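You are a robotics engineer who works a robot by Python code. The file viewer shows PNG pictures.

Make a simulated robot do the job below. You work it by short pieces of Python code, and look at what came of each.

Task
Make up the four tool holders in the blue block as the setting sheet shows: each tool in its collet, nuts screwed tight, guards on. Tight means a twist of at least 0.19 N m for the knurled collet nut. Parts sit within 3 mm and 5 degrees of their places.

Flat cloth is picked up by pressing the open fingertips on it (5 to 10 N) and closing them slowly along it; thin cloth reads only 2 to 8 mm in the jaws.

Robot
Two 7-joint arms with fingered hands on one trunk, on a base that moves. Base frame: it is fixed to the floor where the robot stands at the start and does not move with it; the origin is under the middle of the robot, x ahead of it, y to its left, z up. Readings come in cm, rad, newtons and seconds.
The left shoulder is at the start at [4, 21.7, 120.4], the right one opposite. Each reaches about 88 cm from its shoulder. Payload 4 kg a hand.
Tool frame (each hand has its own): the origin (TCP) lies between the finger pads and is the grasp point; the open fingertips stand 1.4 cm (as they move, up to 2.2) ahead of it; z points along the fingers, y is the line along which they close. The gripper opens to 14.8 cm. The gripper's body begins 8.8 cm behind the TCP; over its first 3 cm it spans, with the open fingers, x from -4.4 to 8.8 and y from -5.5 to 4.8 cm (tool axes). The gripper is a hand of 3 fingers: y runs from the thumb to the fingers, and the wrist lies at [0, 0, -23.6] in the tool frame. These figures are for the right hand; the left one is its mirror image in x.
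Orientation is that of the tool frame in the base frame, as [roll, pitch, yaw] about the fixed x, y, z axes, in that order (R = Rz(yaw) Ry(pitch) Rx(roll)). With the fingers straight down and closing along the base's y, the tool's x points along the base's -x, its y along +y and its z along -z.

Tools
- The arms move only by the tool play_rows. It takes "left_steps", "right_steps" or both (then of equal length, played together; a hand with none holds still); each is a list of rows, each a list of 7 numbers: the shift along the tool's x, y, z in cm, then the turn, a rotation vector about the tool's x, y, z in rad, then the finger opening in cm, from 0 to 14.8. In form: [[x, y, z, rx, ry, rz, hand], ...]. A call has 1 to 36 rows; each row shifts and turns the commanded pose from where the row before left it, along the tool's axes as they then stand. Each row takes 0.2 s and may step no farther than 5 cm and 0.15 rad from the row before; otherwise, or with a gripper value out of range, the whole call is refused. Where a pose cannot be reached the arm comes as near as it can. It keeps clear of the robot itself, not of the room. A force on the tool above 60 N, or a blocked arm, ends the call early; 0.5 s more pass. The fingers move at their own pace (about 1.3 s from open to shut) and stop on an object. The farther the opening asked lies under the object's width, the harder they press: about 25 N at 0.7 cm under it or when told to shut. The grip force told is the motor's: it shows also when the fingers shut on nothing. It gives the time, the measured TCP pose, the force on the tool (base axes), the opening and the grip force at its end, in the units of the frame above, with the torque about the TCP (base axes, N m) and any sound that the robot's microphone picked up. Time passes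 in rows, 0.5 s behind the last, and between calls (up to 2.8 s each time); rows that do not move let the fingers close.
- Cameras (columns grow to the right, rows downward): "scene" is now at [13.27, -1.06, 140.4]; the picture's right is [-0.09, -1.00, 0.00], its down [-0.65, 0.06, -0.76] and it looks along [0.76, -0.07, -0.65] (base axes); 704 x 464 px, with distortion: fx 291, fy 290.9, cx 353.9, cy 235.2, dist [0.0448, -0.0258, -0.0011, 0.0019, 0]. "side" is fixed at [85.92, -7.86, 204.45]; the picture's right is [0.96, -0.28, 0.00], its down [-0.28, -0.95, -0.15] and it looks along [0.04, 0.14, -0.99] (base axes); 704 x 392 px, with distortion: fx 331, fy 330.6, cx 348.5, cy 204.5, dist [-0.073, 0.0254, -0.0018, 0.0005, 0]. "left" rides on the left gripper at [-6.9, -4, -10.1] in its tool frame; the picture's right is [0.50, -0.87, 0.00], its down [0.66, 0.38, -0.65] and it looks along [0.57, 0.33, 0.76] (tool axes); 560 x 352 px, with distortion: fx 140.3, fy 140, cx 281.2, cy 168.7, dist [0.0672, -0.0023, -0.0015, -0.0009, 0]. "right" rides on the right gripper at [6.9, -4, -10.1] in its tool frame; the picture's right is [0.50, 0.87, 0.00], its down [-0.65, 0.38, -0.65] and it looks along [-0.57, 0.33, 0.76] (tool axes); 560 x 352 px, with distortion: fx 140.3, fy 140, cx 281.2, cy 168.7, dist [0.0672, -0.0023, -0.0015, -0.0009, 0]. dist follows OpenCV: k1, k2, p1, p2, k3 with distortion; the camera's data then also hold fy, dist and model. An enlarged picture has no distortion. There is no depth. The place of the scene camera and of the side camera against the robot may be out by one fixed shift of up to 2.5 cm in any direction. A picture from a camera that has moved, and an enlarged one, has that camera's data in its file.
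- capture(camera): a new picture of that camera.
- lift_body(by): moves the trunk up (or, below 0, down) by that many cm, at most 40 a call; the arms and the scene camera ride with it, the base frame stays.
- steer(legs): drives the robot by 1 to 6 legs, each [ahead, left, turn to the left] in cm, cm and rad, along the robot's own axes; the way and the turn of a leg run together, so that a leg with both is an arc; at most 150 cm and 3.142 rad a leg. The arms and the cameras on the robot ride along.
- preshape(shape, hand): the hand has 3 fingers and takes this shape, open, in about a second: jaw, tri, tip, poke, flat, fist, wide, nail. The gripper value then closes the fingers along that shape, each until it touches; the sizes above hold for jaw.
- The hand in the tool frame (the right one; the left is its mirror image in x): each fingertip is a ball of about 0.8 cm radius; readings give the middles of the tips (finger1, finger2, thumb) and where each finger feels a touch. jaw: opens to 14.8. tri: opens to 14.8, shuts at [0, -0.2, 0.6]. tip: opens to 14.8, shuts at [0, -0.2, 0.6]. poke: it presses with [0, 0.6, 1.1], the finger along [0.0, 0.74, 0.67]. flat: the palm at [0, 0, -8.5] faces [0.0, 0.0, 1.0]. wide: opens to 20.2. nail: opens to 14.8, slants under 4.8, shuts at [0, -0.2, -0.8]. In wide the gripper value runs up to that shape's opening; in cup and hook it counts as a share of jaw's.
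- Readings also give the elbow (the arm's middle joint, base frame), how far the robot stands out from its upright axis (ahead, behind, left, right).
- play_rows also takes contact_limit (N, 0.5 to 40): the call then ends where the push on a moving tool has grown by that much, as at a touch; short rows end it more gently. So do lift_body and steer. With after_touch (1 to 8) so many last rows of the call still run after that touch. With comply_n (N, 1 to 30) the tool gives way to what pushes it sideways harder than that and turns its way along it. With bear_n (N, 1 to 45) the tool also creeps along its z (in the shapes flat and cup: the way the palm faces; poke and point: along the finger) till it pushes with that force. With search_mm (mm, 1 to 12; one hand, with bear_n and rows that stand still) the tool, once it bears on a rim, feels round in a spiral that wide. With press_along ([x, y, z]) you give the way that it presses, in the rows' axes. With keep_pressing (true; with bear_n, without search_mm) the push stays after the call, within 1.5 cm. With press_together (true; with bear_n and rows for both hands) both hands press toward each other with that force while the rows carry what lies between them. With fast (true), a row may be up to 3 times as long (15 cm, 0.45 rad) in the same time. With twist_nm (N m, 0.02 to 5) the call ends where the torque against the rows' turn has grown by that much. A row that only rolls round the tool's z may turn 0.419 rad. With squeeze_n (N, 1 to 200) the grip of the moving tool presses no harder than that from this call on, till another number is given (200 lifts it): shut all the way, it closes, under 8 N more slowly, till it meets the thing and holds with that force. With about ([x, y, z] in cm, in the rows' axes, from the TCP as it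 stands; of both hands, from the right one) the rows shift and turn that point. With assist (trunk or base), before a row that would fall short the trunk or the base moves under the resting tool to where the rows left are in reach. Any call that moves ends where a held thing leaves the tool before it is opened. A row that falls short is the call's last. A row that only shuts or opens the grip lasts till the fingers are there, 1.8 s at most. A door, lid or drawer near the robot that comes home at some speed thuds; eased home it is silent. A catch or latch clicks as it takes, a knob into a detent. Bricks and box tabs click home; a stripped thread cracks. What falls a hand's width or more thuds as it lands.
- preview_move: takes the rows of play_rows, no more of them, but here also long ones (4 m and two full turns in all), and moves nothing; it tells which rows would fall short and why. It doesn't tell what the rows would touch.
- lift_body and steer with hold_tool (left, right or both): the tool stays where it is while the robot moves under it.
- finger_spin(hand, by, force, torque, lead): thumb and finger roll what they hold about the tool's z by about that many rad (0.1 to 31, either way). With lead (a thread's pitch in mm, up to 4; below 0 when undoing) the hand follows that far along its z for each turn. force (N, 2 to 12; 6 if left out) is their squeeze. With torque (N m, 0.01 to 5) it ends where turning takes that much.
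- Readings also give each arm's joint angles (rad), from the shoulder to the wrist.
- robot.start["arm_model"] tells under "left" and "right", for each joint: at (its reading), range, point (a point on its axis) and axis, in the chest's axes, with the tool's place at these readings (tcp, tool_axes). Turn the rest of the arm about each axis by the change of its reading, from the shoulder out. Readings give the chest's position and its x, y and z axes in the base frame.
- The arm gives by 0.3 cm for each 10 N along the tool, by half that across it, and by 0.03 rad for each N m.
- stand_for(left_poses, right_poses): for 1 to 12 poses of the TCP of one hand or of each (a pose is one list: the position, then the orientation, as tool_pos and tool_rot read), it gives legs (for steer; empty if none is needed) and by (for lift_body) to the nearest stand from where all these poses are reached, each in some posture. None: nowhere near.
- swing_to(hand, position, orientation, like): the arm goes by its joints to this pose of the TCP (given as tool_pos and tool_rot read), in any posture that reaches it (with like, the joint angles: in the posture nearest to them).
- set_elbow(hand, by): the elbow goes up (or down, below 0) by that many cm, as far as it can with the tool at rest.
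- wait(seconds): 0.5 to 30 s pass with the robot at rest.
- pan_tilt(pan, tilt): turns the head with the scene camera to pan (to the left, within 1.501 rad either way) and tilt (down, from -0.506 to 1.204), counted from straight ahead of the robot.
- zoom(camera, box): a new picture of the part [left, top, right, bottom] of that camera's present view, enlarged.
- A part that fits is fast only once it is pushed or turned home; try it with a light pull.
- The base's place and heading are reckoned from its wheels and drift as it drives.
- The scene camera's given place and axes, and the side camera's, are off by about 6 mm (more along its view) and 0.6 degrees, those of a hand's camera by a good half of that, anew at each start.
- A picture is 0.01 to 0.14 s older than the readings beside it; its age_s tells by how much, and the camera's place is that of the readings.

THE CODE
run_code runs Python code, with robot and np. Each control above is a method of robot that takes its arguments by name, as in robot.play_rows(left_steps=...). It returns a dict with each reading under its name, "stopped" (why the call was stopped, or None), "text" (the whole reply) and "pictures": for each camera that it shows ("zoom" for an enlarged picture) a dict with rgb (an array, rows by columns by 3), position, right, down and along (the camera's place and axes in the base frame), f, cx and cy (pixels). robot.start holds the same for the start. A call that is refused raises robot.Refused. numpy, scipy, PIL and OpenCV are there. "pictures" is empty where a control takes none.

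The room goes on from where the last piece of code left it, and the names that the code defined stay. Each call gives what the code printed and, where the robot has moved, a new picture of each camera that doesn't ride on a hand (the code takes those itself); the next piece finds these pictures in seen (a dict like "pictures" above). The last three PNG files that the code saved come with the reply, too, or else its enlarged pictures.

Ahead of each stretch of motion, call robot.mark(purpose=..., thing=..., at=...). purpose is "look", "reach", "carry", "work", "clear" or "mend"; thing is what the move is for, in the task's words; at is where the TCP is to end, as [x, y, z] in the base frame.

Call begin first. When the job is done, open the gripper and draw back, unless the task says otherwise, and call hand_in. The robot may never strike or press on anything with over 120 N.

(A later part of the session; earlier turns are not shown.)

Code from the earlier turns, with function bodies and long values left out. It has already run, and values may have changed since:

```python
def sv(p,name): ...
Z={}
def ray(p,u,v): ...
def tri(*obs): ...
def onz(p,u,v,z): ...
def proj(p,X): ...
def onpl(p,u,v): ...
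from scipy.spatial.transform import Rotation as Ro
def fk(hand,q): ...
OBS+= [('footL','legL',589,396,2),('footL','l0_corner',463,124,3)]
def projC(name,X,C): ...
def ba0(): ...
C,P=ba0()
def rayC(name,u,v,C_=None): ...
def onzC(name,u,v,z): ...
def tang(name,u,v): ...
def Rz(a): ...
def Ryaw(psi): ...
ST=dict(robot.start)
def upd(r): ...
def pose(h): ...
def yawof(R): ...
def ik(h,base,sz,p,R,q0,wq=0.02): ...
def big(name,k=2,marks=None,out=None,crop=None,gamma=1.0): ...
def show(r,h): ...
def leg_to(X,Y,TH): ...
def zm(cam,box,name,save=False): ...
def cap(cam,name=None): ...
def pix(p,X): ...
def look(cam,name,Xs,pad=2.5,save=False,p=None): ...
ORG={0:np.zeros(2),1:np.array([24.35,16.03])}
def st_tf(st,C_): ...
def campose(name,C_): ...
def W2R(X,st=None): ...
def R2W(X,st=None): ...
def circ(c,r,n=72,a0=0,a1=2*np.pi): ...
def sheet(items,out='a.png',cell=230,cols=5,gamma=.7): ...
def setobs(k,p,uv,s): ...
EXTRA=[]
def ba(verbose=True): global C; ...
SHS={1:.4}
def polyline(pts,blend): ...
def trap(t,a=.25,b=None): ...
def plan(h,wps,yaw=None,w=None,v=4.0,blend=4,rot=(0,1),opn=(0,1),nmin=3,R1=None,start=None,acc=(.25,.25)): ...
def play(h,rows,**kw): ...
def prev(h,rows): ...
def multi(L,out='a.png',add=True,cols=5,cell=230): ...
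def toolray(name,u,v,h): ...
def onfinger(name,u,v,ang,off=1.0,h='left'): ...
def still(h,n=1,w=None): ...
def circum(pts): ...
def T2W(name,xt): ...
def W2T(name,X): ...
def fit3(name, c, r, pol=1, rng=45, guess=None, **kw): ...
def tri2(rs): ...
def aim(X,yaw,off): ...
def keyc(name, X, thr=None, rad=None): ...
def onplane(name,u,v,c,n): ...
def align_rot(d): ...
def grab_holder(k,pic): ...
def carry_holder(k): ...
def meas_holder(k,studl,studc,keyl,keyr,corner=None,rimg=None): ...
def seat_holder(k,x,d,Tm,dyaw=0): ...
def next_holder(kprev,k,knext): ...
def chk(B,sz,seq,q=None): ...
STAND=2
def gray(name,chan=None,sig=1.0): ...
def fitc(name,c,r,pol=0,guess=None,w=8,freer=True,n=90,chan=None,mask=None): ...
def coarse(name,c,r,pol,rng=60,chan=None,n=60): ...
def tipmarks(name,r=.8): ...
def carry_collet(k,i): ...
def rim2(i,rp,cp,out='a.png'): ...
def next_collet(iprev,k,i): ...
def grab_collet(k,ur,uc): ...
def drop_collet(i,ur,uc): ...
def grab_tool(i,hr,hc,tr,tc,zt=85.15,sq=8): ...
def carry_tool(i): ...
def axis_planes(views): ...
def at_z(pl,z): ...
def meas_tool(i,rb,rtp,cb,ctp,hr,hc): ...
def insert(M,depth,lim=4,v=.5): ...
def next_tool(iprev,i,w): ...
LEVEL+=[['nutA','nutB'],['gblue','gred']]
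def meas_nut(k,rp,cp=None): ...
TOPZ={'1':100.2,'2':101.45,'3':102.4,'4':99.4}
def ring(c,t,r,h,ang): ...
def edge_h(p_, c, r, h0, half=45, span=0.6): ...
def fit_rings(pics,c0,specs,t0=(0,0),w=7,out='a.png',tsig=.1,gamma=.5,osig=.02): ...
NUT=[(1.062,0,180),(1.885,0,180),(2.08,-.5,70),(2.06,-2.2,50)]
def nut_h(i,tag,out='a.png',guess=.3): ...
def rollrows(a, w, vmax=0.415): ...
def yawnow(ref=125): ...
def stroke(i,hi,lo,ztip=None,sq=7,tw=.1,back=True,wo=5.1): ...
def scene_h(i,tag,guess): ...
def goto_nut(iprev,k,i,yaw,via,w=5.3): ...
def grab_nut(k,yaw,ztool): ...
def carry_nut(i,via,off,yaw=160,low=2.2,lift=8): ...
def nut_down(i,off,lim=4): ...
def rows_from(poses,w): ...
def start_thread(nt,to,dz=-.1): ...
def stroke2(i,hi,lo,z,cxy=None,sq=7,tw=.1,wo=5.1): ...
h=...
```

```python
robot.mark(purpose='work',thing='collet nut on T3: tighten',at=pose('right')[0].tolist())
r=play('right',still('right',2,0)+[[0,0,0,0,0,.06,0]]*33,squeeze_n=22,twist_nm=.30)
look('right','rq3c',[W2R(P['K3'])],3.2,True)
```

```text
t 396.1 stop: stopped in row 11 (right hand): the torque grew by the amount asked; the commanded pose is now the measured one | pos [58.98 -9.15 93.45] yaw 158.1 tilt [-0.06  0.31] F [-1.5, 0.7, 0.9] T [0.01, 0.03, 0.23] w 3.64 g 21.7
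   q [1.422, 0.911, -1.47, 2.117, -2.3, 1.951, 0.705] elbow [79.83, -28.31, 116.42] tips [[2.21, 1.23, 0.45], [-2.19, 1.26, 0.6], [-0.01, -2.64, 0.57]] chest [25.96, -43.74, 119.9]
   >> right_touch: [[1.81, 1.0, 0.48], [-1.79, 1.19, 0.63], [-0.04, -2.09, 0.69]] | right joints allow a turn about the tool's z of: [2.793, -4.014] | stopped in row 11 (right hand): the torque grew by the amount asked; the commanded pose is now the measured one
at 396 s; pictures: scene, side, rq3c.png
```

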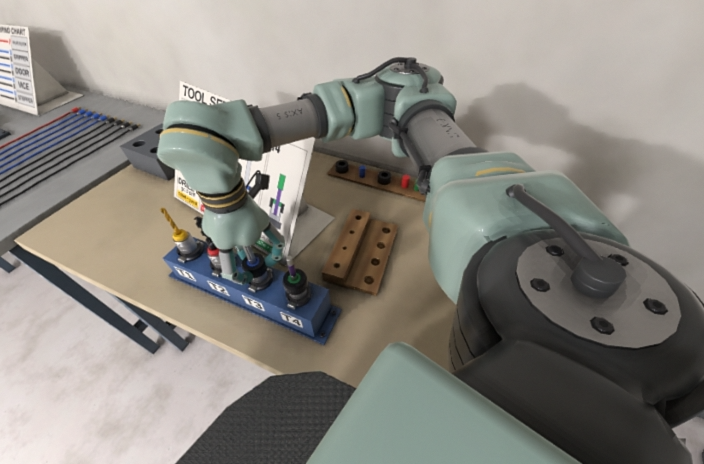

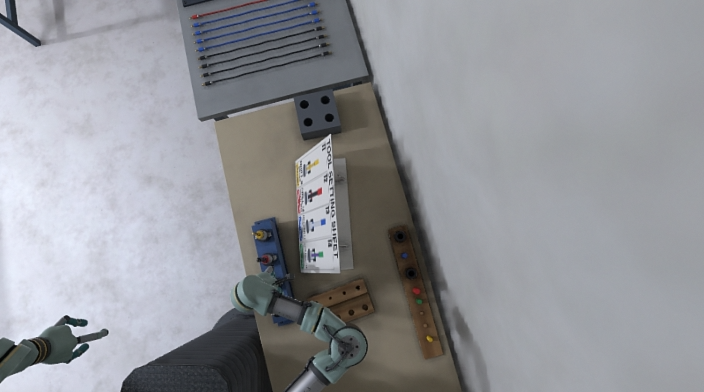

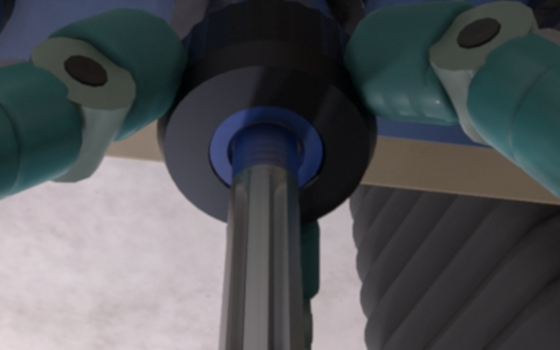

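```python
r=play('right',[[0,0,0,0,0,.03,0]]*2+still('right',2,0))
```

```text
t 397.0 stop: None | pos [58.98 -9.15 93.45] yaw 155.1 tilt [0.09 0.19] F [-2.4, -0.2, -0.2] T [-0.03, -0.01, 0.34] w 3.64 g 22.4
   q [1.417, 0.909, -1.461, 2.114, -2.304, 1.96, 0.749] elbow [79.92, -28.4, 116.35] tips [[2.21, 1.23, 0.45], [-2.19, 1.26, 0.6], [-0.01, -2.64, 0.57]] chest [25.86, -43.8, 119.76]
   >> right_touch: [[1.77, 0.97, 0.51], [-1.79, 1.09, 0.58], [-0.08, -2.1, 0.56]] | right joints allow a turn about the tool's z of: [2.618, -4.014]
at 397 s; pictures: scene, side
```

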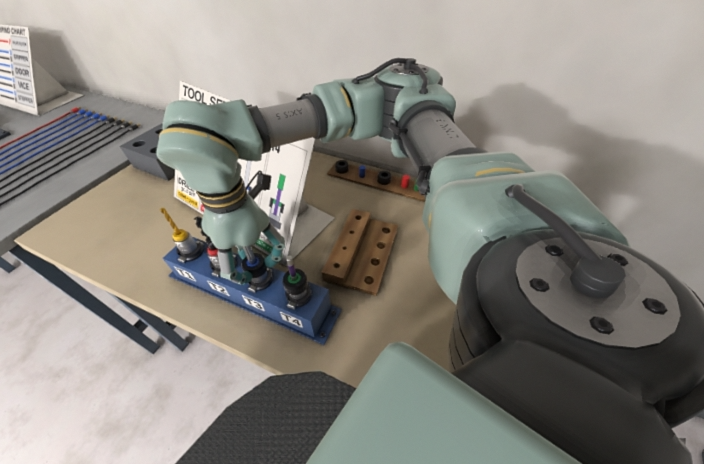

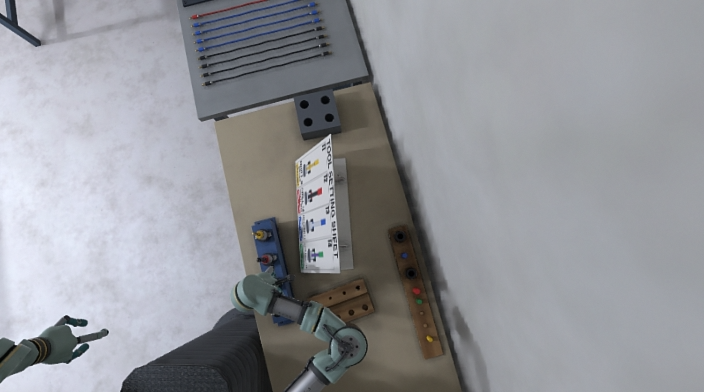

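```python
p,R=pose('right')
robot.mark(purpose='clear',thing='collet nut on T3',at=[p[0],p[1],105.7])
play('right',still('right',1,5.3))
robot.mark(purpose='reach',thing='collet nut for T2',at=[90,-46,100])
rows=plan('right',[[p[0],p[1],105.8],[72,-27,105.8],[90,-46,100]],yaw=25,rot=(.25,1),v=4,blend=[1.4,10],acc=(.35,.3))
t=prev('right',rows);assert 'every row is in reach' in t
play('right',rows)
K=W2R(P['K3']);look('scene','cx_3',[K+[0,0,-4],K+[0,0,8]],3,True)
b=W2R([28.4,-31.8,0]);leg=leg_to(b[0],b[1],np.radians(83)-C['st'][2][2]);print(leg)
robot.mark(purpose='reach',thing='collet nut for T2 (shift the base to reach it)',at=[92.7,-24.5,100])
r=show(robot.steer(legs=[leg]),'right');print(r['robot x, y, heading'],b)
```

```text
t 398.2 stop: None | pos [59.03 -9.16 93.5 ] yaw 154.4 tilt [-0.09  0.08] F [0.4, -0.2, 1.2] T [-0.01, 0.01, 0.04] w 5.23 g 0.2
   q [1.417, 0.909, -1.459, 2.114, -2.304, 1.962, 0.759] elbow [79.96, -28.07, 116.48] tips [[2.99, 1.71, 0.57], [-3.03, 1.87, 0.59], [0.03, -3.44, 0.61]] chest [25.88, -43.81, 119.76]
   >> right joints allow a turn about the tool's z of: [2.618, -4.014]
preview(26 rows): every row is in reach
right fingertips at the last pose, as now bent (base frame): [[86.6, -45.8, 99.2], [92.0, -43.2, 99.2], [91.4, -49.2, 99.2]]
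t 404.6 stop: None | pos [ 90.01 -46.18  99.67] yaw 25.2 tilt [0.04 0.18] F [1.1, 0.8, -0.2] T [-0.03, 0.01, 0.01] w 5.25 g 0.1
   q [1.728, 2.133, -1.513, 1.93, -2.372, 2.22, 1.463] elbow [75.42, -69.65, 117.79] tips [[2.99, 1.71, 0.57], [-3.03, 1.87, 0.59], [0.03, -3.44, 0.61]] chest [25.92, -43.98, 120.16]
   >> right joints allow a turn about the tool's z of: [1.92, -4.712]
[12.58482384970779, -0.6910943798425409, 0.14276729848909442]
t 406.7 stop: None | pos [ 92.26 -25.01  99.73] yaw 33.1 tilt [0.02 0.39] F [-0.1, -0.4, 0.0] T [0.01, 0.01, -0.01] w 5.25 g 0.1
   q [1.731, 2.136, -1.513, 1.934, -2.372, 2.22, 1.471] elbow [81.04, -50.07, 117.91] tips [[2.99, 1.71, 0.57], [-3.03, 1.87, 0.59], [0.03, -3.44, 0.61]] chest [28.72, -32.04, 120.27]
[28.83, -31.96, 1.474] [ 28.11748606 -31.90075241   0.        ]
at 407 s; pictures: scene, side, cx_3.png
```

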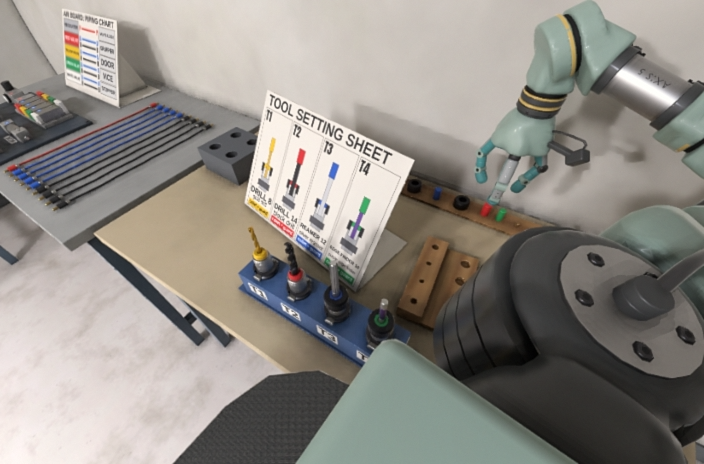

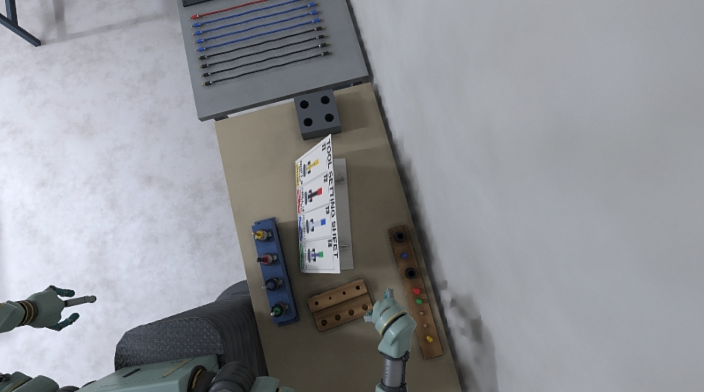

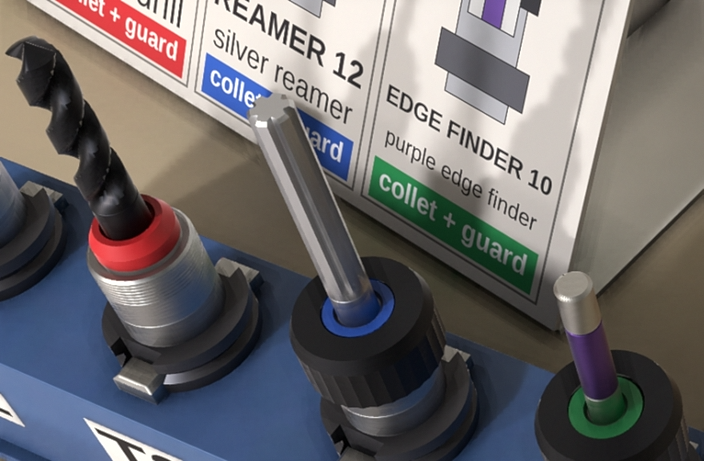

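```python
def new_stand():
    global STAND
    old=STAND;Ro_,to_=st_tf(old,C);STAND=old+1;ORG[STAND]=np.array(ST['robot x, y, heading'][:2],float);o=np.array([*ORG[STAND],0])
    C['st'][STAND]=np.array([*(Ro_@o+to_-o)[:2],C['st'][old][2]]);C['sh'][STAND]=C['sh'][old].copy();SHS[STAND]=1.0
    s=STAND;EXTRA.append(lambda X,C_,s=s,old=old:(C_['sh'][s]-C_['sh'][old])/.08)
new_stand()
cs=cap('scene');cr=cap('right','c.png')
for nm,ks in [('AB',['nutA','nutB']),('G',['gred','ggreen']),('T12',['K1','K2']),('T34',['K3','K4']),('rack',['gold_hole','black_hole','ream_hole'])]:
    look('scene','c30_'+nm,[W2R(P[k]) for k in ks],3.5,p=cs)
for nm,ks in [('AB',['nutA','nutB']),('G',['gred','ggreen']),('rack',['edge_hole','black_hole'])]:
    look('right','r30_'+nm,[W2R(P[k]) for k in ks],3,p=cr)
L=[('nutA','c30_AB',1.06),('nutB','c30_AB',1.06),('gblue','c30_AB',.9),('gred','c30_G',1.0),('ggreen','c30_G',.8),('K1','c30_T12',1.02),('K2','c30_T12',1.02),('K3','c30_T34',1.05),('K4','c30_T34',1.05),('ream_hole','c30_rack',.72),('gold_hole','c30_rack',.52),('edge_hole','c30_rack',.62),('black_hole','c30_rack',.82),('nutA','r30_AB',1.06),('nutB','r30_AB',1.06),('gblue','r30_AB',.9),('gred','r30_G',1.0),('ggreen','r30_G',.8),('edge_hole','r30_rack',.62),('black_hole','r30_rack',.82)]
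sheet([(p_,k+' '+p_,[projC(p_,circ(P[k],r_,30),C),projC(p_,circ(P[k],r_*1.9,4),C)]) for k,p_,r_ in L if p_ in Z],'a.png')
```

```text
at 407 s; pictures: c.png, a.png
```

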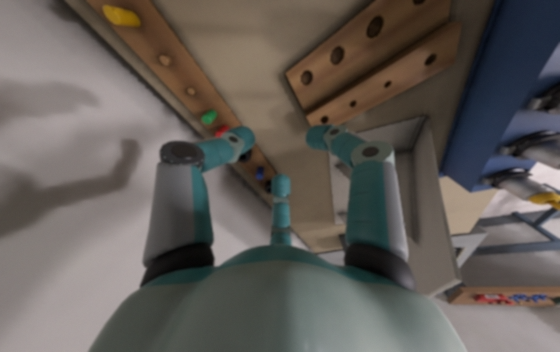

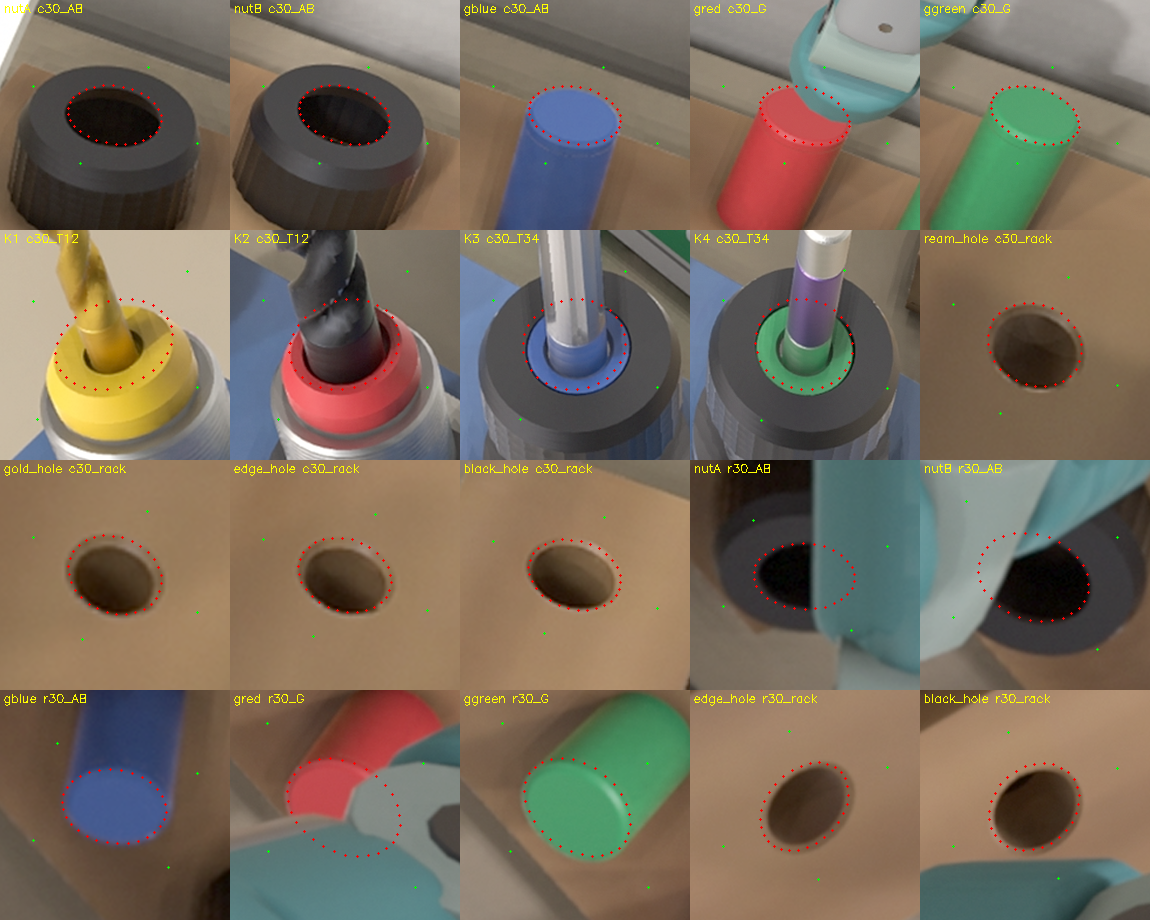

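```python
k='nutB';n=W2R(P[k]);tg=aim([n[0],n[1],n[2]+3.7],33,[0,-.05,0])
robot.mark(purpose='reach',thing='collet nut for T2',at=[tg[0],tg[1],n[2]-.3])
rows=plan('right',[[tg[0]-1,tg[1],93],tg],yaw=33,v=3,blend=5,acc=(.3,.4))
t=prev('right',rows);assert 'every row is in reach' in t
play('right',rows)
look('right','rn_'+k,[n],3.5,True);look('scene','cn_'+k,[n],5)
grab_nut('nutB',33,-.35)
```

```text
preview(11 rows): every row is in reach
right fingertips at the last pose, as now bent (base frame): [[102.4, -18.6, 86.2], [107.4, -15.3, 86.2], [107.7, -21.3, 86.2]]
t 409.4 stop: None | pos [105.86 -18.45  86.78] yaw 33.1 tilt [-0.05 -0.35] F [-0.1, 0.2, 0.9] T [0.03, 0.0, 0.02] w 5.25 g 0.1
   q [1.979, 1.77, -2.18, 1.161, -2.047, 1.614, 1.398] elbow [86.29, -37.51, 116.56] tips [[2.99, 1.71, 0.57], [-3.03, 1.87, 0.59], [0.03, -3.44, 0.61]] chest [28.72, -31.91, 120.15]
   >> right joints allow a turn about the tool's z of: [1.92, -4.363]
hand 3-D [ 0.71  1.72 -2.74] 0.73
Traceback (most recent call last):
  File "code105", line 8, in <module>
    grab_nut('nutB',33,-.35)
    ~~~~~~~~^^^^^^^^^^^^^^^^
  File "code94", line 5, in grab_nut
    xh=onzC(rp,*projC(rp,x,C),(x[2]+P[k][2])/2);assert q>.7 and np.linalg.norm(xh-P[k])<.6
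                                                       ^^^^^^^^^^^^^^^^^^^^^^^^^^^^^^^^^^^
AssertionError
at 409 s; pictures: scene, side, rn_nutB.png, a.png
```

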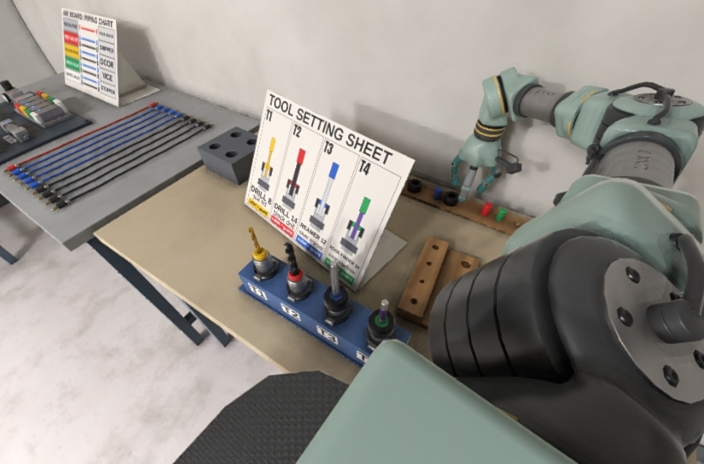

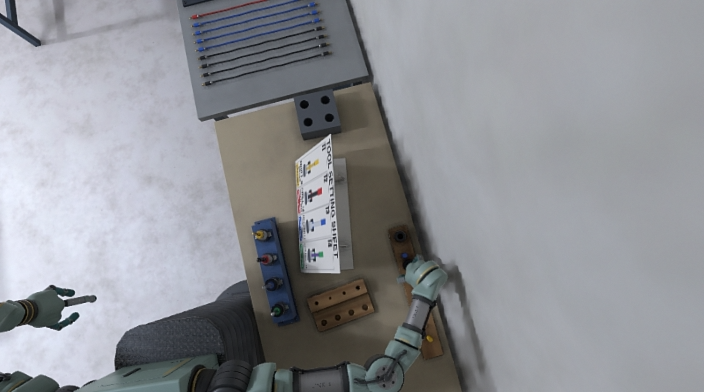

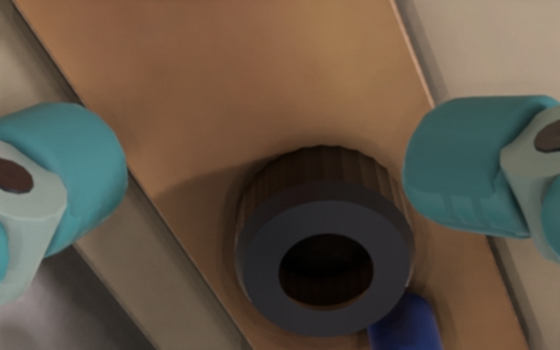

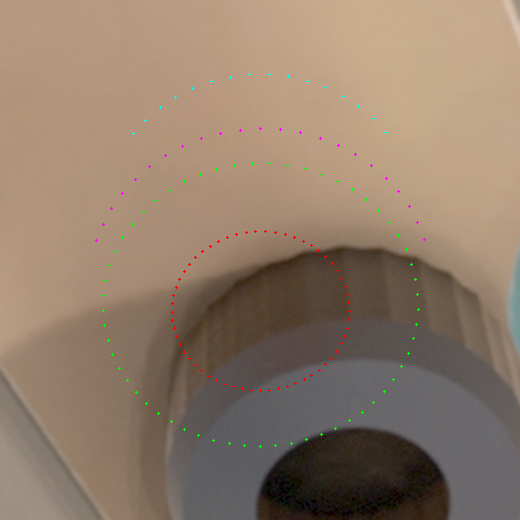

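```python
cs=cap('scene');cr=cap('right','c.png')
look('scene','c31',[W2R(P['nutA']),W2R(P['ggreen'])],4,True,p=cs)
g=onzC('rn_nutB',326,270,P['nutB'][2]);print('guess',g-P['nutB'])
look('right','rn_nutB',[W2R(g),W2R(P['gblue'])],3,p=cr);look('scene','cn_nutB',[W2R(g)],5,p=cs)
cs_,t,q=fit_rings(['rn_nutB','cn_nutB'],g,NUT,w=10);print([np.round(c-P['nutB'],2) for c in cs_],np.degrees(t),q)
big('c31',2,[(projC('c31',circ(P[k],r_,30),C),(255,255,0)) for k,r_ in[('nutA',1.06),('nutB',1.06),('gblue',.9),('gred',1),('ggreen',.8)]],'b.png',gamma=.7)
```

```text
guess [0.20173943 2.91459194 0.        ]
[array([ 0.25,  3.  , -0.02]), array([-0.02,  3.07,  0.02])] [-0.25414255 -0.07233625] 0.934931506849315
at 409 s; pictures: c31.png, a.png, b.png
```

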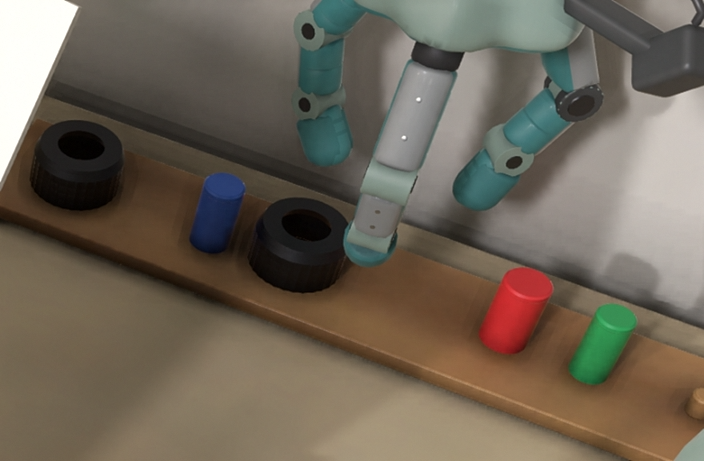

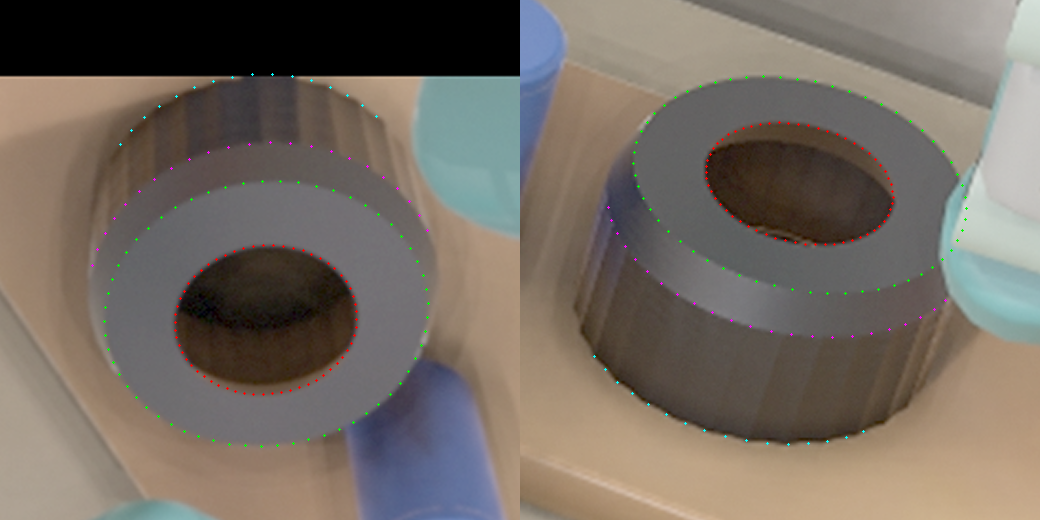

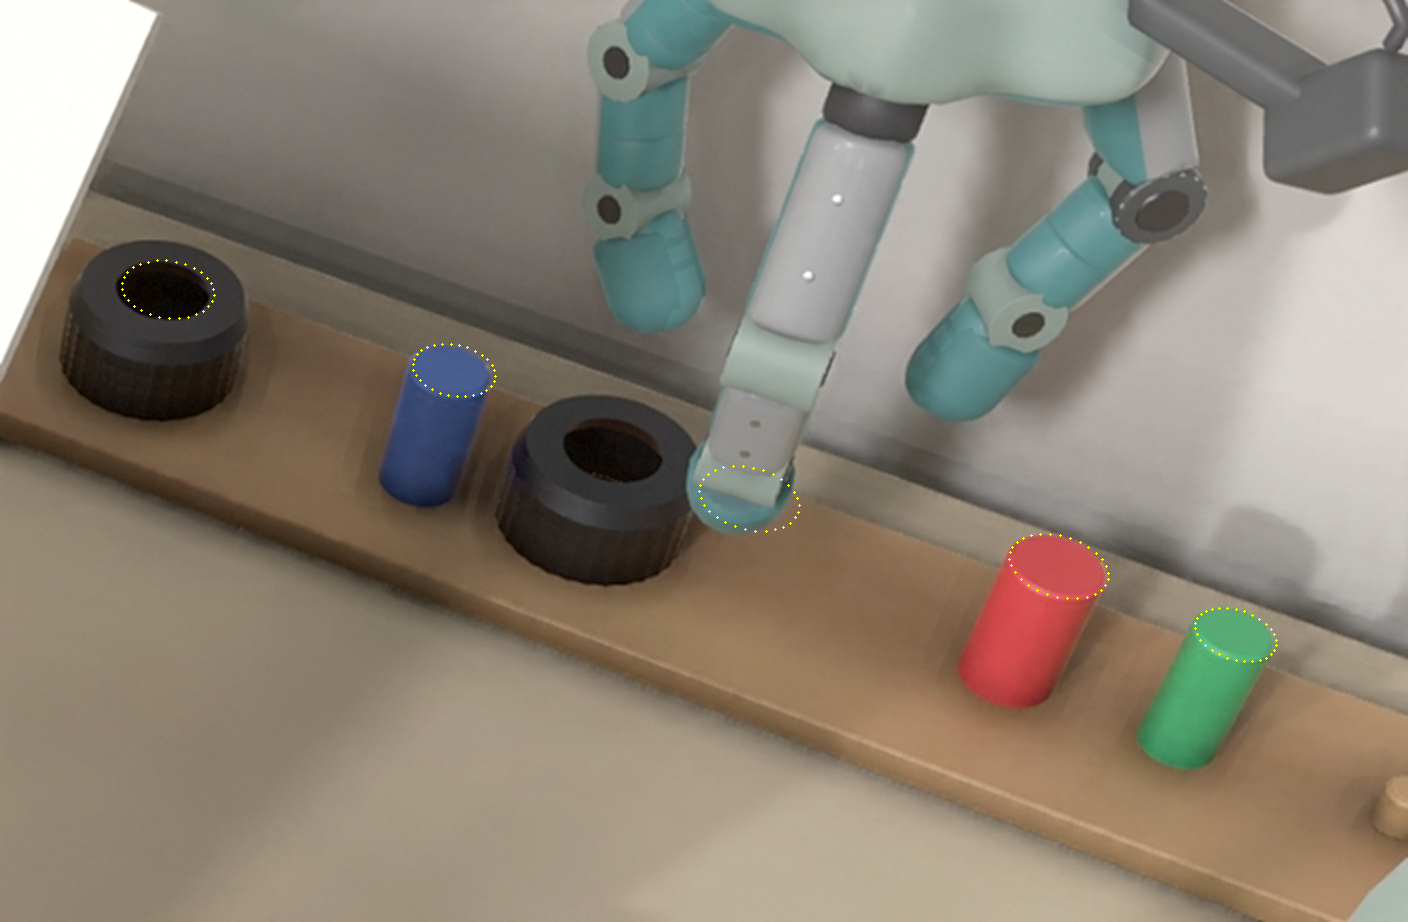

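```python
OBS[:]=[o for o in OBS if o[0]!='nutB'];LEVEL[:]=[[n for n in g_ if n!='nutB'] for g_ in LEVEL]+[['nutA','nutC']]
P['nutB']=(2*cs_[0]+cs_[1])/3
k='nutB';n=W2R(P[k]);tg=aim([n[0],n[1],n[2]+3.2],3,[0,-.05,0])
robot.mark(purpose='reach',thing='collet nut for T2 (at its new place)',at=[tg[0],tg[1],n[2]-.3])
rows=plan('right',[tg],yaw=3,v=1.5,nmin=5)
t=prev('right',rows);assert 'every row is in reach' in t
play('right',rows)
look('right','rn_'+k,[n],3.5,True);look('scene','cn_'+k,[n],5)
grab_nut('nutB',3,-.35)
```

```text
preview(5 rows): every row is in reach
right fingertips at the last pose, as now bent (base frame): [[102.8, -13.9, 85.8], [108.8, -13.5, 85.8], [106.1, -18.9, 85.8]]
t 411.0 stop: None | pos [105.79 -15.53  86.26] yaw 2.8 tilt [0.34 0.05] F [0.5, -0.5, 0.5] T [0.01, 0.01, -0.01] w 5.25 g 0.0
   q [1.88, 1.682, -2.197, 1.121, -1.897, 1.499, 1.99] elbow [87.0, -34.55, 118.14] tips [[2.99, 1.71, 0.57], [-3.03, 1.87, 0.59], [0.03, -3.44, 0.61]] chest [28.73, -31.91, 120.12]
   >> right joints allow a turn about the tool's z of: [1.047, -4.887]
hand 3-D [-0.11  0.06  0.02] 0.94
t 413.4 stop: None | pos [105.84 -15.23  82.93] yaw 2.9 tilt [-0.53  0.18] F [0.2, -0.3, -0.3] T [-0.04, 0.02, -0.01] w 3.74 g 7.4
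   q [1.819, 1.613, -2.353, 1.047, -1.648, 1.307, 1.997] elbow [87.09, -32.69, 118.15] tips [[2.33, 1.32, 0.61], [-2.2, 1.34, 0.57], [0.01, -2.6, 0.58]] chest [28.74, -31.9, 120.12]
   >> right_touch: [[1.94, 1.08, 0.63], [-1.69, 1.15, 0.6], [0.12, -2.13, 0.58]] | right joints allow a turn about the tool's z of: [0.873, -4.887]
(array([0.1, 0. ]), 2.13)
held [ 0.12 -0.16 -0.26] [-0.5 -0.1] 0.95
at 413 s; pictures: scene, side, rn_nutB.png, a.png, b.png
```

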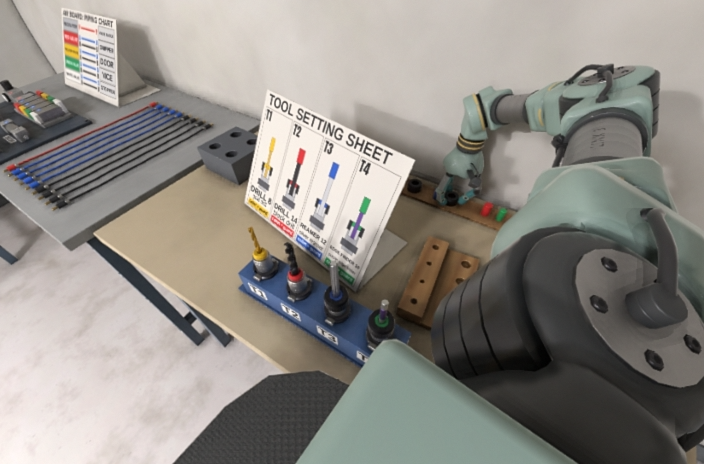

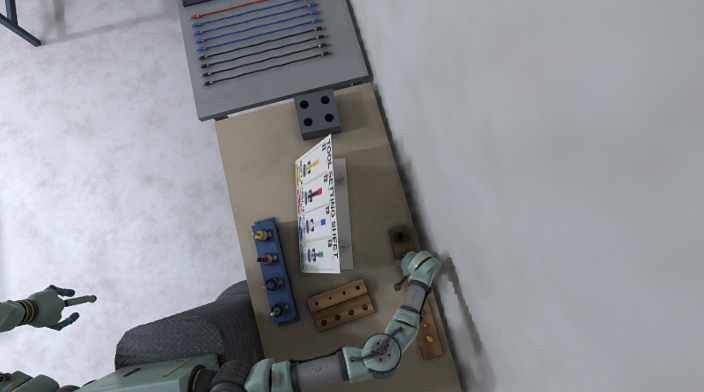

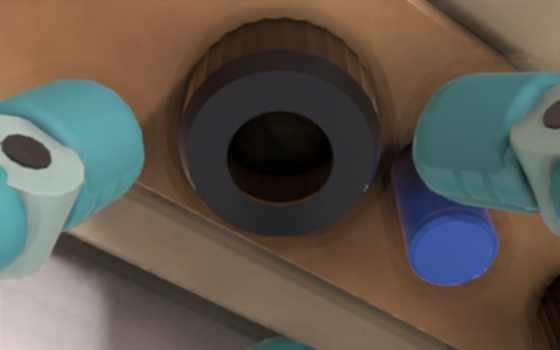

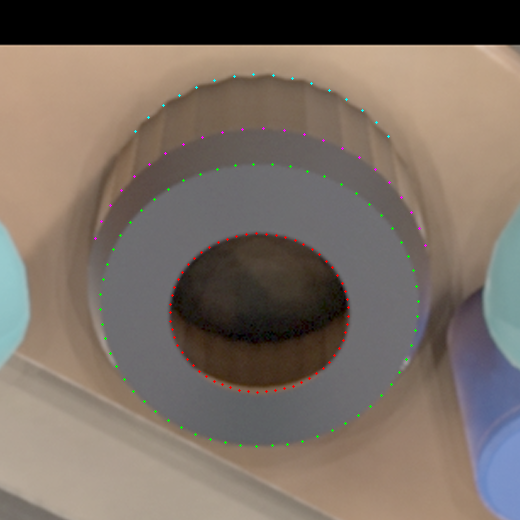

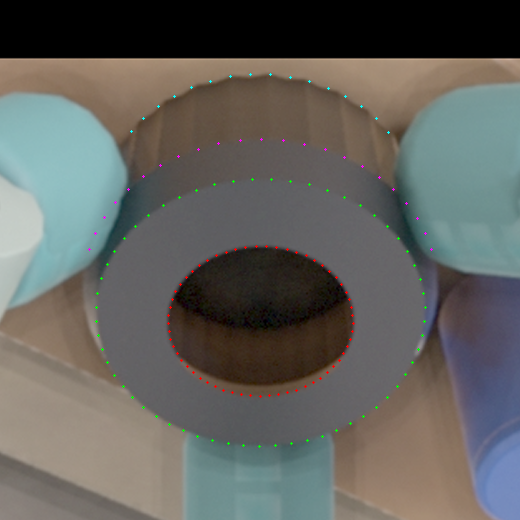

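```python
LONG=True
def carry_nut_over(i,off,yaw,low=2.0):
    p,R=pose('right');T=W2R(P['K'+i]);tg=aim([T[0],T[1],TOPZ[i]+low+1.1],yaw,[off[0],off[1],0])
    robot.mark(purpose='carry',thing='collet nut onto T'+i,at=[tg[0],tg[1],94.0])
    a=np.array([p[0]-5,p[1],112.5]);b=np.array([tg[0],tg[1],112.5]);m=a+(b-a)*.68
    rows=plan('right',[[p[0],p[1],p[2]+8],a,m,[tg[0],tg[1],tg[2]+3.5],tg],yaw=yaw,v=4.2,blend=[3.5,9,7,2.5],rot=(.12,1),acc=(.3,.3))
    return rows
rows=carry_nut_over('2',[.1,-.1],200);print(len(rows))
def trace(rows,h='right'):
    p,R=pose(h);out=[]
    for r in rows:
        p=p+R@np.array(r[:3]);R=R@Ro.from_rotvec(r[3:6]).as_matrix();out.append([*np.round(p,1),round(np.degrees(yawof(R)))])
    return np.array(out)
print(trace(rows)[::2].tolist())
t=prev('right',rows)
```

```text
34
[[105.8, -15.2, 83.1, 3.0], [105.8, -15.2, 84.3, 3.0], [105.8, -15.2, 86.8, 3.0], [105.7, -15.2, 90.5, 9.0], [104.8, -15.2, 95.4, 20.0], [103.4, -15.2, 101.3, 35.0], [101.6, -15.1, 107.4, 52.0], [97.2, -13.9, 111.6, 68.0], [91.3, -12.0, 112.5, 85.0], [85.3, -9.9, 112.5, 101.0], [79.3, -7.9, 112.5, 118.0], [73.3, -5.8, 112.1, 134.0], [67.7, -3.9, 110.9, 151.0], [63.2, -2.4, 109.5, 167.0], [60.0, -1.2, 108.1, -177.0], [59.0, -0.9, 105.9, -166.0], [58.9, -0.9, 104.7, -161.0]]
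preview(34 rows): every row is in reach
right fingertips at the last pose, as now bent (base frame): [[61.5, -1.6, 103.7], [57.2, -3.2, 103.7], [58.0, 1.3, 103.7]]
at 413 s; pictures: scene, side
```

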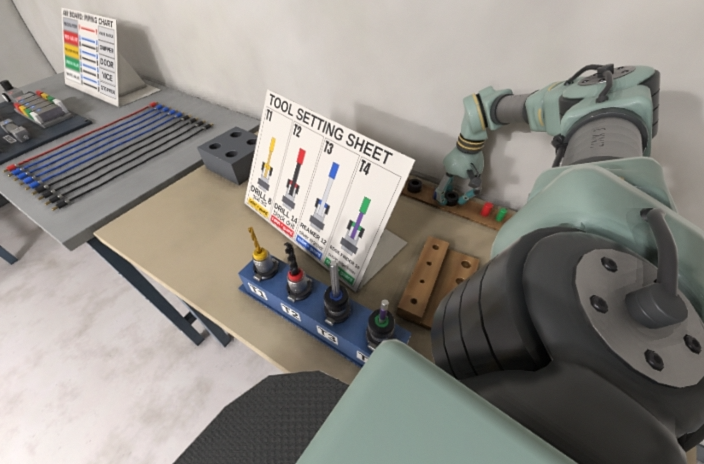

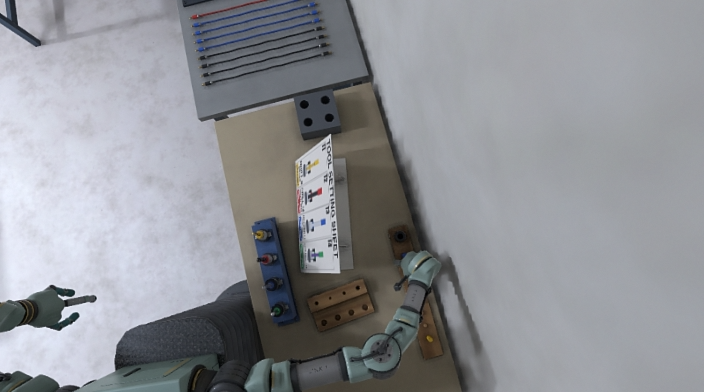

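```python
import inspect
r=play('right',rows)
LONG=False
p,R=pose('right');T=W2R(P['K2'])
look('right','rm_2',[T,p+[0,0,1]],2.6,True);look('scene','cm_2',[T+[0,0,.5],p+[0,0,1]],3.3,True)
print({k:v for k,v in ST.items() if k.startswith('right')})
```

```text
t 421.5 stop: None | pos [ 58.79  -1.16 104.25] yaw -159.9 tilt [ 0.39 -0.08] F [1.0, 0.0, -0.9] T [-0.01, 0.0, 0.0] w 3.66 g 9.8
   q [-0.663, 2.215, 0.726, 2.368, -1.655, 1.421, 0.302] elbow [79.97, -16.83, 137.17] tips [[2.33, 1.32, 0.61], [-2.2, 1.21, 0.6], [0.01, -2.6, 0.58]] chest [28.69, -31.83, 120.06]
   >> right_touch: [[1.84, 1.06, 0.59], [-1.65, 0.97, 0.54], [0.16, -2.11, 0.6]] | right joints allow a turn about the tool's z of: [2.618, -3.316]
{'right_tool_pos': [58.79, -1.16, 104.25], 'right_tool_rot': [3.138, -0.006, 0.35], 'right_ft_force': [1.0, 0.0, -0.9], 'right_torque': [-0.01, 0.0, 0.0], 'right_width': 3.66, 'right_grasp_force': 9.8, 'right_shape': 'tip', 'right_fingertips': [[2.33, 1.32, 0.61], [-2.2, 1.21, 0.6], [0.01, -2.6, 0.58]], 'right_joint angles': [-0.663, 2.215, 0.726, 2.368, -1.655, 1.421, 0.302], 'right_elbow': [79.97, -16.83, 137.17], 'right_mean force': [-0.82, -0.29, 1.21], "right joints allow a turn about the tool's z of": [2.618, -3.316], 'right_touch': [[1.84, 1.06, 0.59], [-1.65, 0.97, 0.54], [0.16, -2.11, 0.6]]}
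at 422 s; pictures: scene, side, rm_2.png, cm_2.png
```

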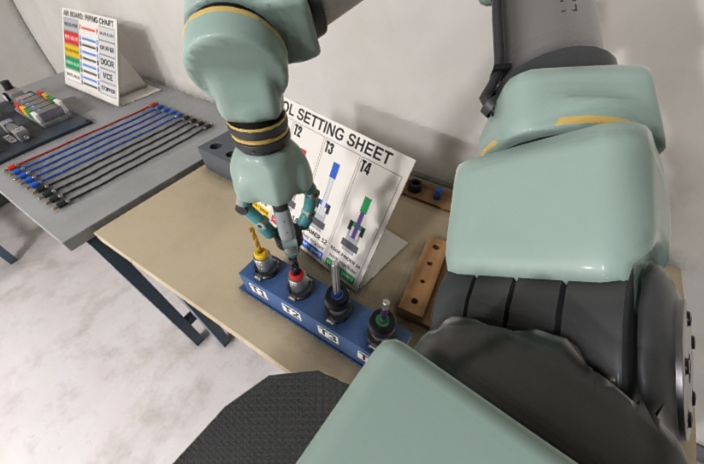

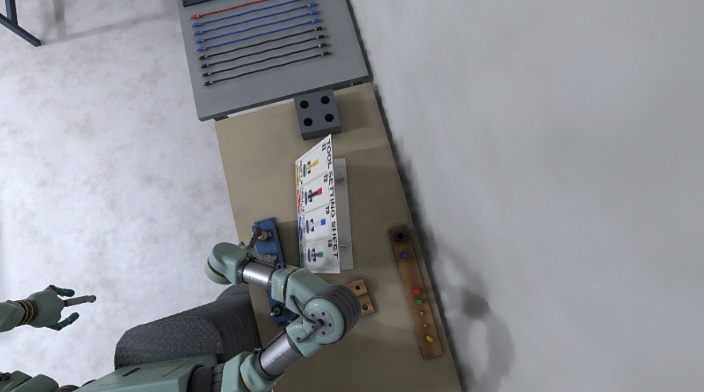

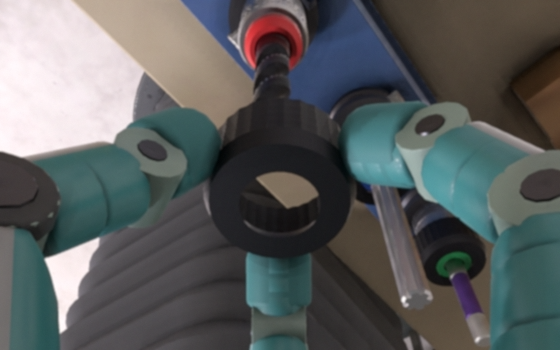

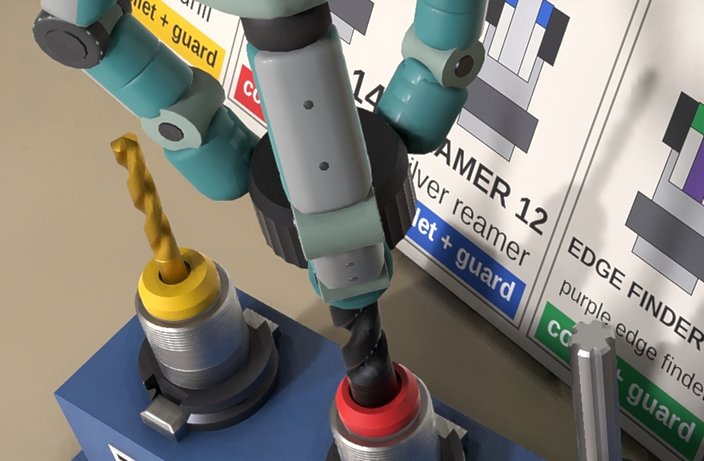

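```python
print(NUT)
off=[.12,-.16,-.26]
cs_,t,q=fit_rings(['rm_2','cm_2'],T2W('rm_2',off),NUT,w=11)
print([np.round(c,2) for c in cs_],np.degrees(t),q)
n_,e=tri2([rayC('rm_2',*projC('rm_2',cs_[0],C)),rayC('cm_2',*projC('cm_2',cs_[1],C))]);print(n_,e,W2T('rm_2',n_),W2T('rm_2',cs_[0]),P['K2'])
```

```text
[(1.062, 0, 180), (1.885, 0, 180), (2.08, -0.5, 70), (2.06, -2.2, 50)]
[array([ 59.95,  -1.59, 104.43]), array([ 59.8 ,  -1.77, 104.56])] [-0.13656631  0.34294299] 0.825
[ 59.92000372  -1.62607979 104.36808148] [0.0001267268918430623, 0.00012672689185999684] [ 0.22275389 -0.0173506  -0.11681015] [ 0.26447776 -0.04140141 -0.18087421] [59.93284789 -1.32142658 93.67594952]
at 422 s; pictures: a.png
```

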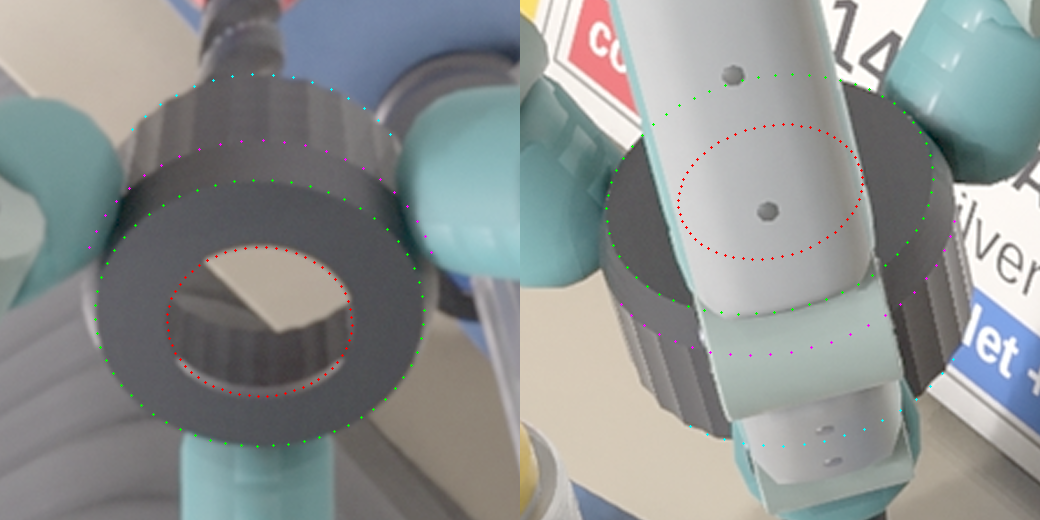

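```python
fin,nt=nut_down('2',[.12,-.16,-.26])
K=W2R(P['K2']);look('right','rd_2',[K],3.2,True);look('scene','cd_2',[K],4,True)
```

```text
nut tool [ 0.24 -0.03 -0.15] tilt [-0.14  0.34] 0.82 to axis [ -0.     0.34 -10.72]
TCP when flush [58.78 -0.82 93.53]
t 423.5 stop: None | pos [58.8  -0.77 95.81] yaw -159.9 tilt [ 0.39 -0.08] F [-0.5, 0.2, -1.1] T [-0.03, -0.02, 0.06] w 3.67 g 9.6
   q [-0.902, 2.236, 0.667, 2.395, -1.888, 1.25, 0.504] elbow [79.93, -12.82, 132.73] tips [[2.33, 1.32, 0.61], [-2.2, 1.21, 0.6], [0.01, -2.6, 0.58]] chest [28.63, -31.81, 120.12]
   >> right_touch: [[1.86, 1.05, 0.62], [-1.77, 0.95, 0.64], [-0.04, -2.17, 0.63]] | right joints allow a turn about the tool's z of: [2.618, -3.491]
xy off [0.02 0.05]
t 425.7 stop: stopped in row 7 (right hand): the force on the tool changed by as much as was asked; the commanded pose now lies on the row's line, as far along as the tool got | pos [58.66 -0.75 93.93] yaw -159.9 tilt [ 0.43 -0.18] F [1.2, 1.5, -0.5] T [-0.04, 0.02, 0.0] w 3.72 g 10.2
   q [-0.953, 2.244, 0.654, 2.389, -1.937, 1.216, 0.543] elbow [79.99, -12.19, 132.03] tips [[2.33, 1.32, 0.61], [-2.26, 1.38, 0.64], [-0.01, -2.6, 0.55]] chest [28.63, -31.77, 120.12]
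   >> right_touch: [[1.94, 1.08, 0.48], [-1.65, 1.05, 0.57], [0.11, -2.05, 0.47]] | right joints allow a turn about the tool's z of: [2.443, -3.665] | stopped in row 7 (right hand): the force on the tool changed by as much as was asked; the commanded pose now lies on the row's line, as far along as the tool got
nut top over collet top 0.4
at 426 s; pictures: scene, side, a.png, rd_2.png, cd_2.png
```

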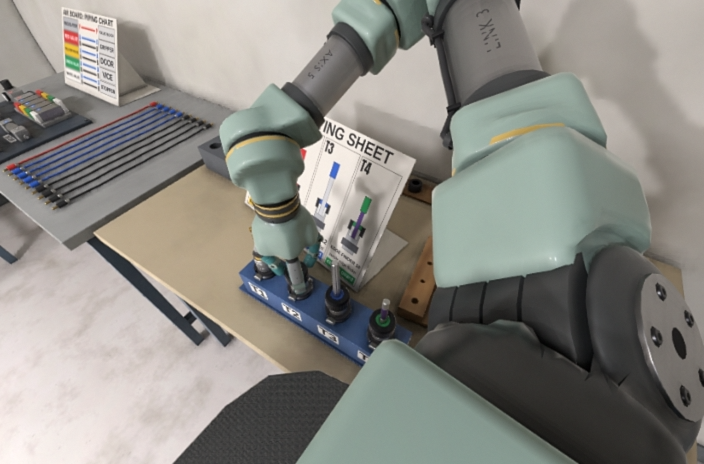

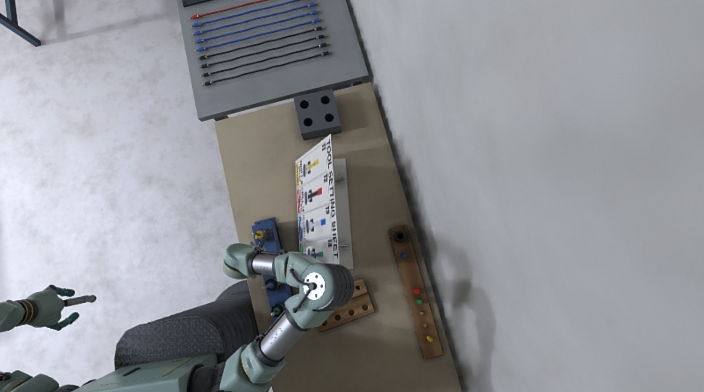

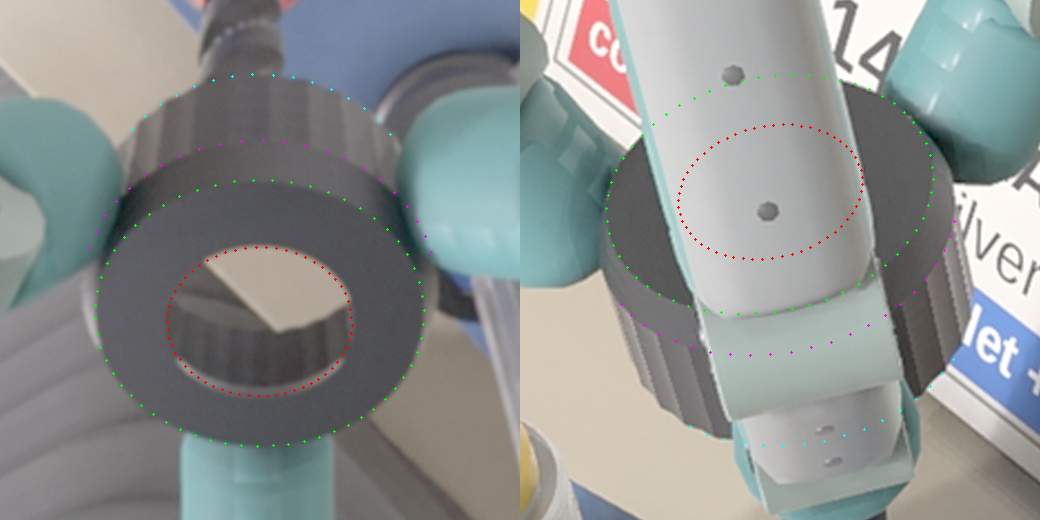

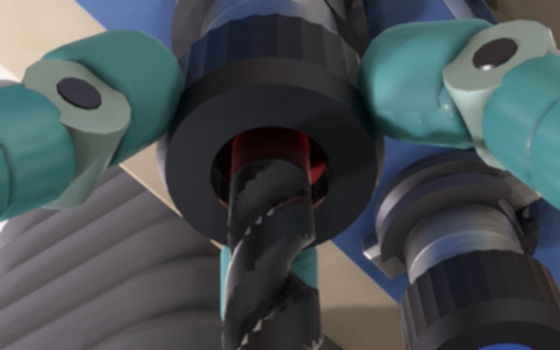

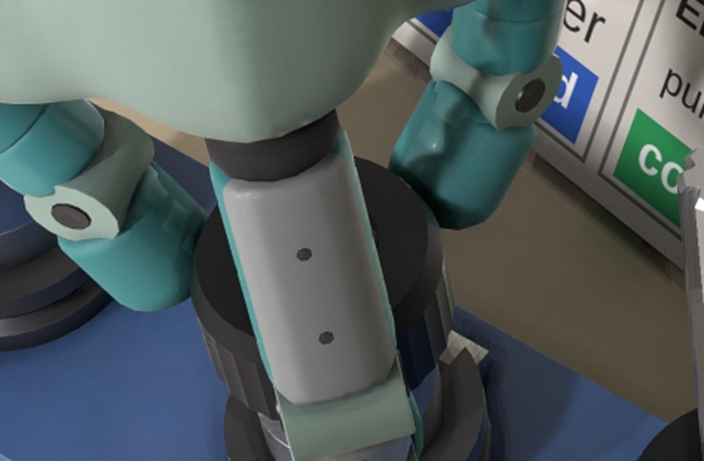

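```python
K=W2R(P['K2']);robot.mark(purpose='work',thing='screw the collet nut on T2 tight',at=[K[0],K[1],93.7])
print(circum(ST['right_touch']))
r=start_thread(nt,125,dz=-.06)
print(circum(ST['right_touch']))
h=scene_h('2','2a',.5)
```

```text
(array([0.15, 0.02]), 2.07)
t 428.4 stop: None | pos [58.81 -0.57 94.06] yaw 125.2 tilt [-0.36 -0.54] F [-2.4, -0.5, 0.2] T [-0.01, 0.03, 0.01] w 3.72 g 10.2
   q [-0.942, 2.243, 0.635, 2.374, -1.908, 1.189, 1.827] elbow [79.79, -12.1, 132.25] tips [[2.32, 1.33, 0.56], [-2.26, 1.38, 0.64], [-0.01, -2.6, 0.55]] chest [28.67, -31.72, 120.03]
   >> right_touch: [[1.85, 1.16, 0.55], [-1.73, 1.07, 0.56], [0.07, -2.13, 0.53]] | right joints allow a turn about the tool's z of: [1.222, -4.887]
(array([ 0.09, -0.01]), 2.12)
   nut top over collet (scene) 0.435 0.9
at 428 s; pictures: scene, side, a.png
```

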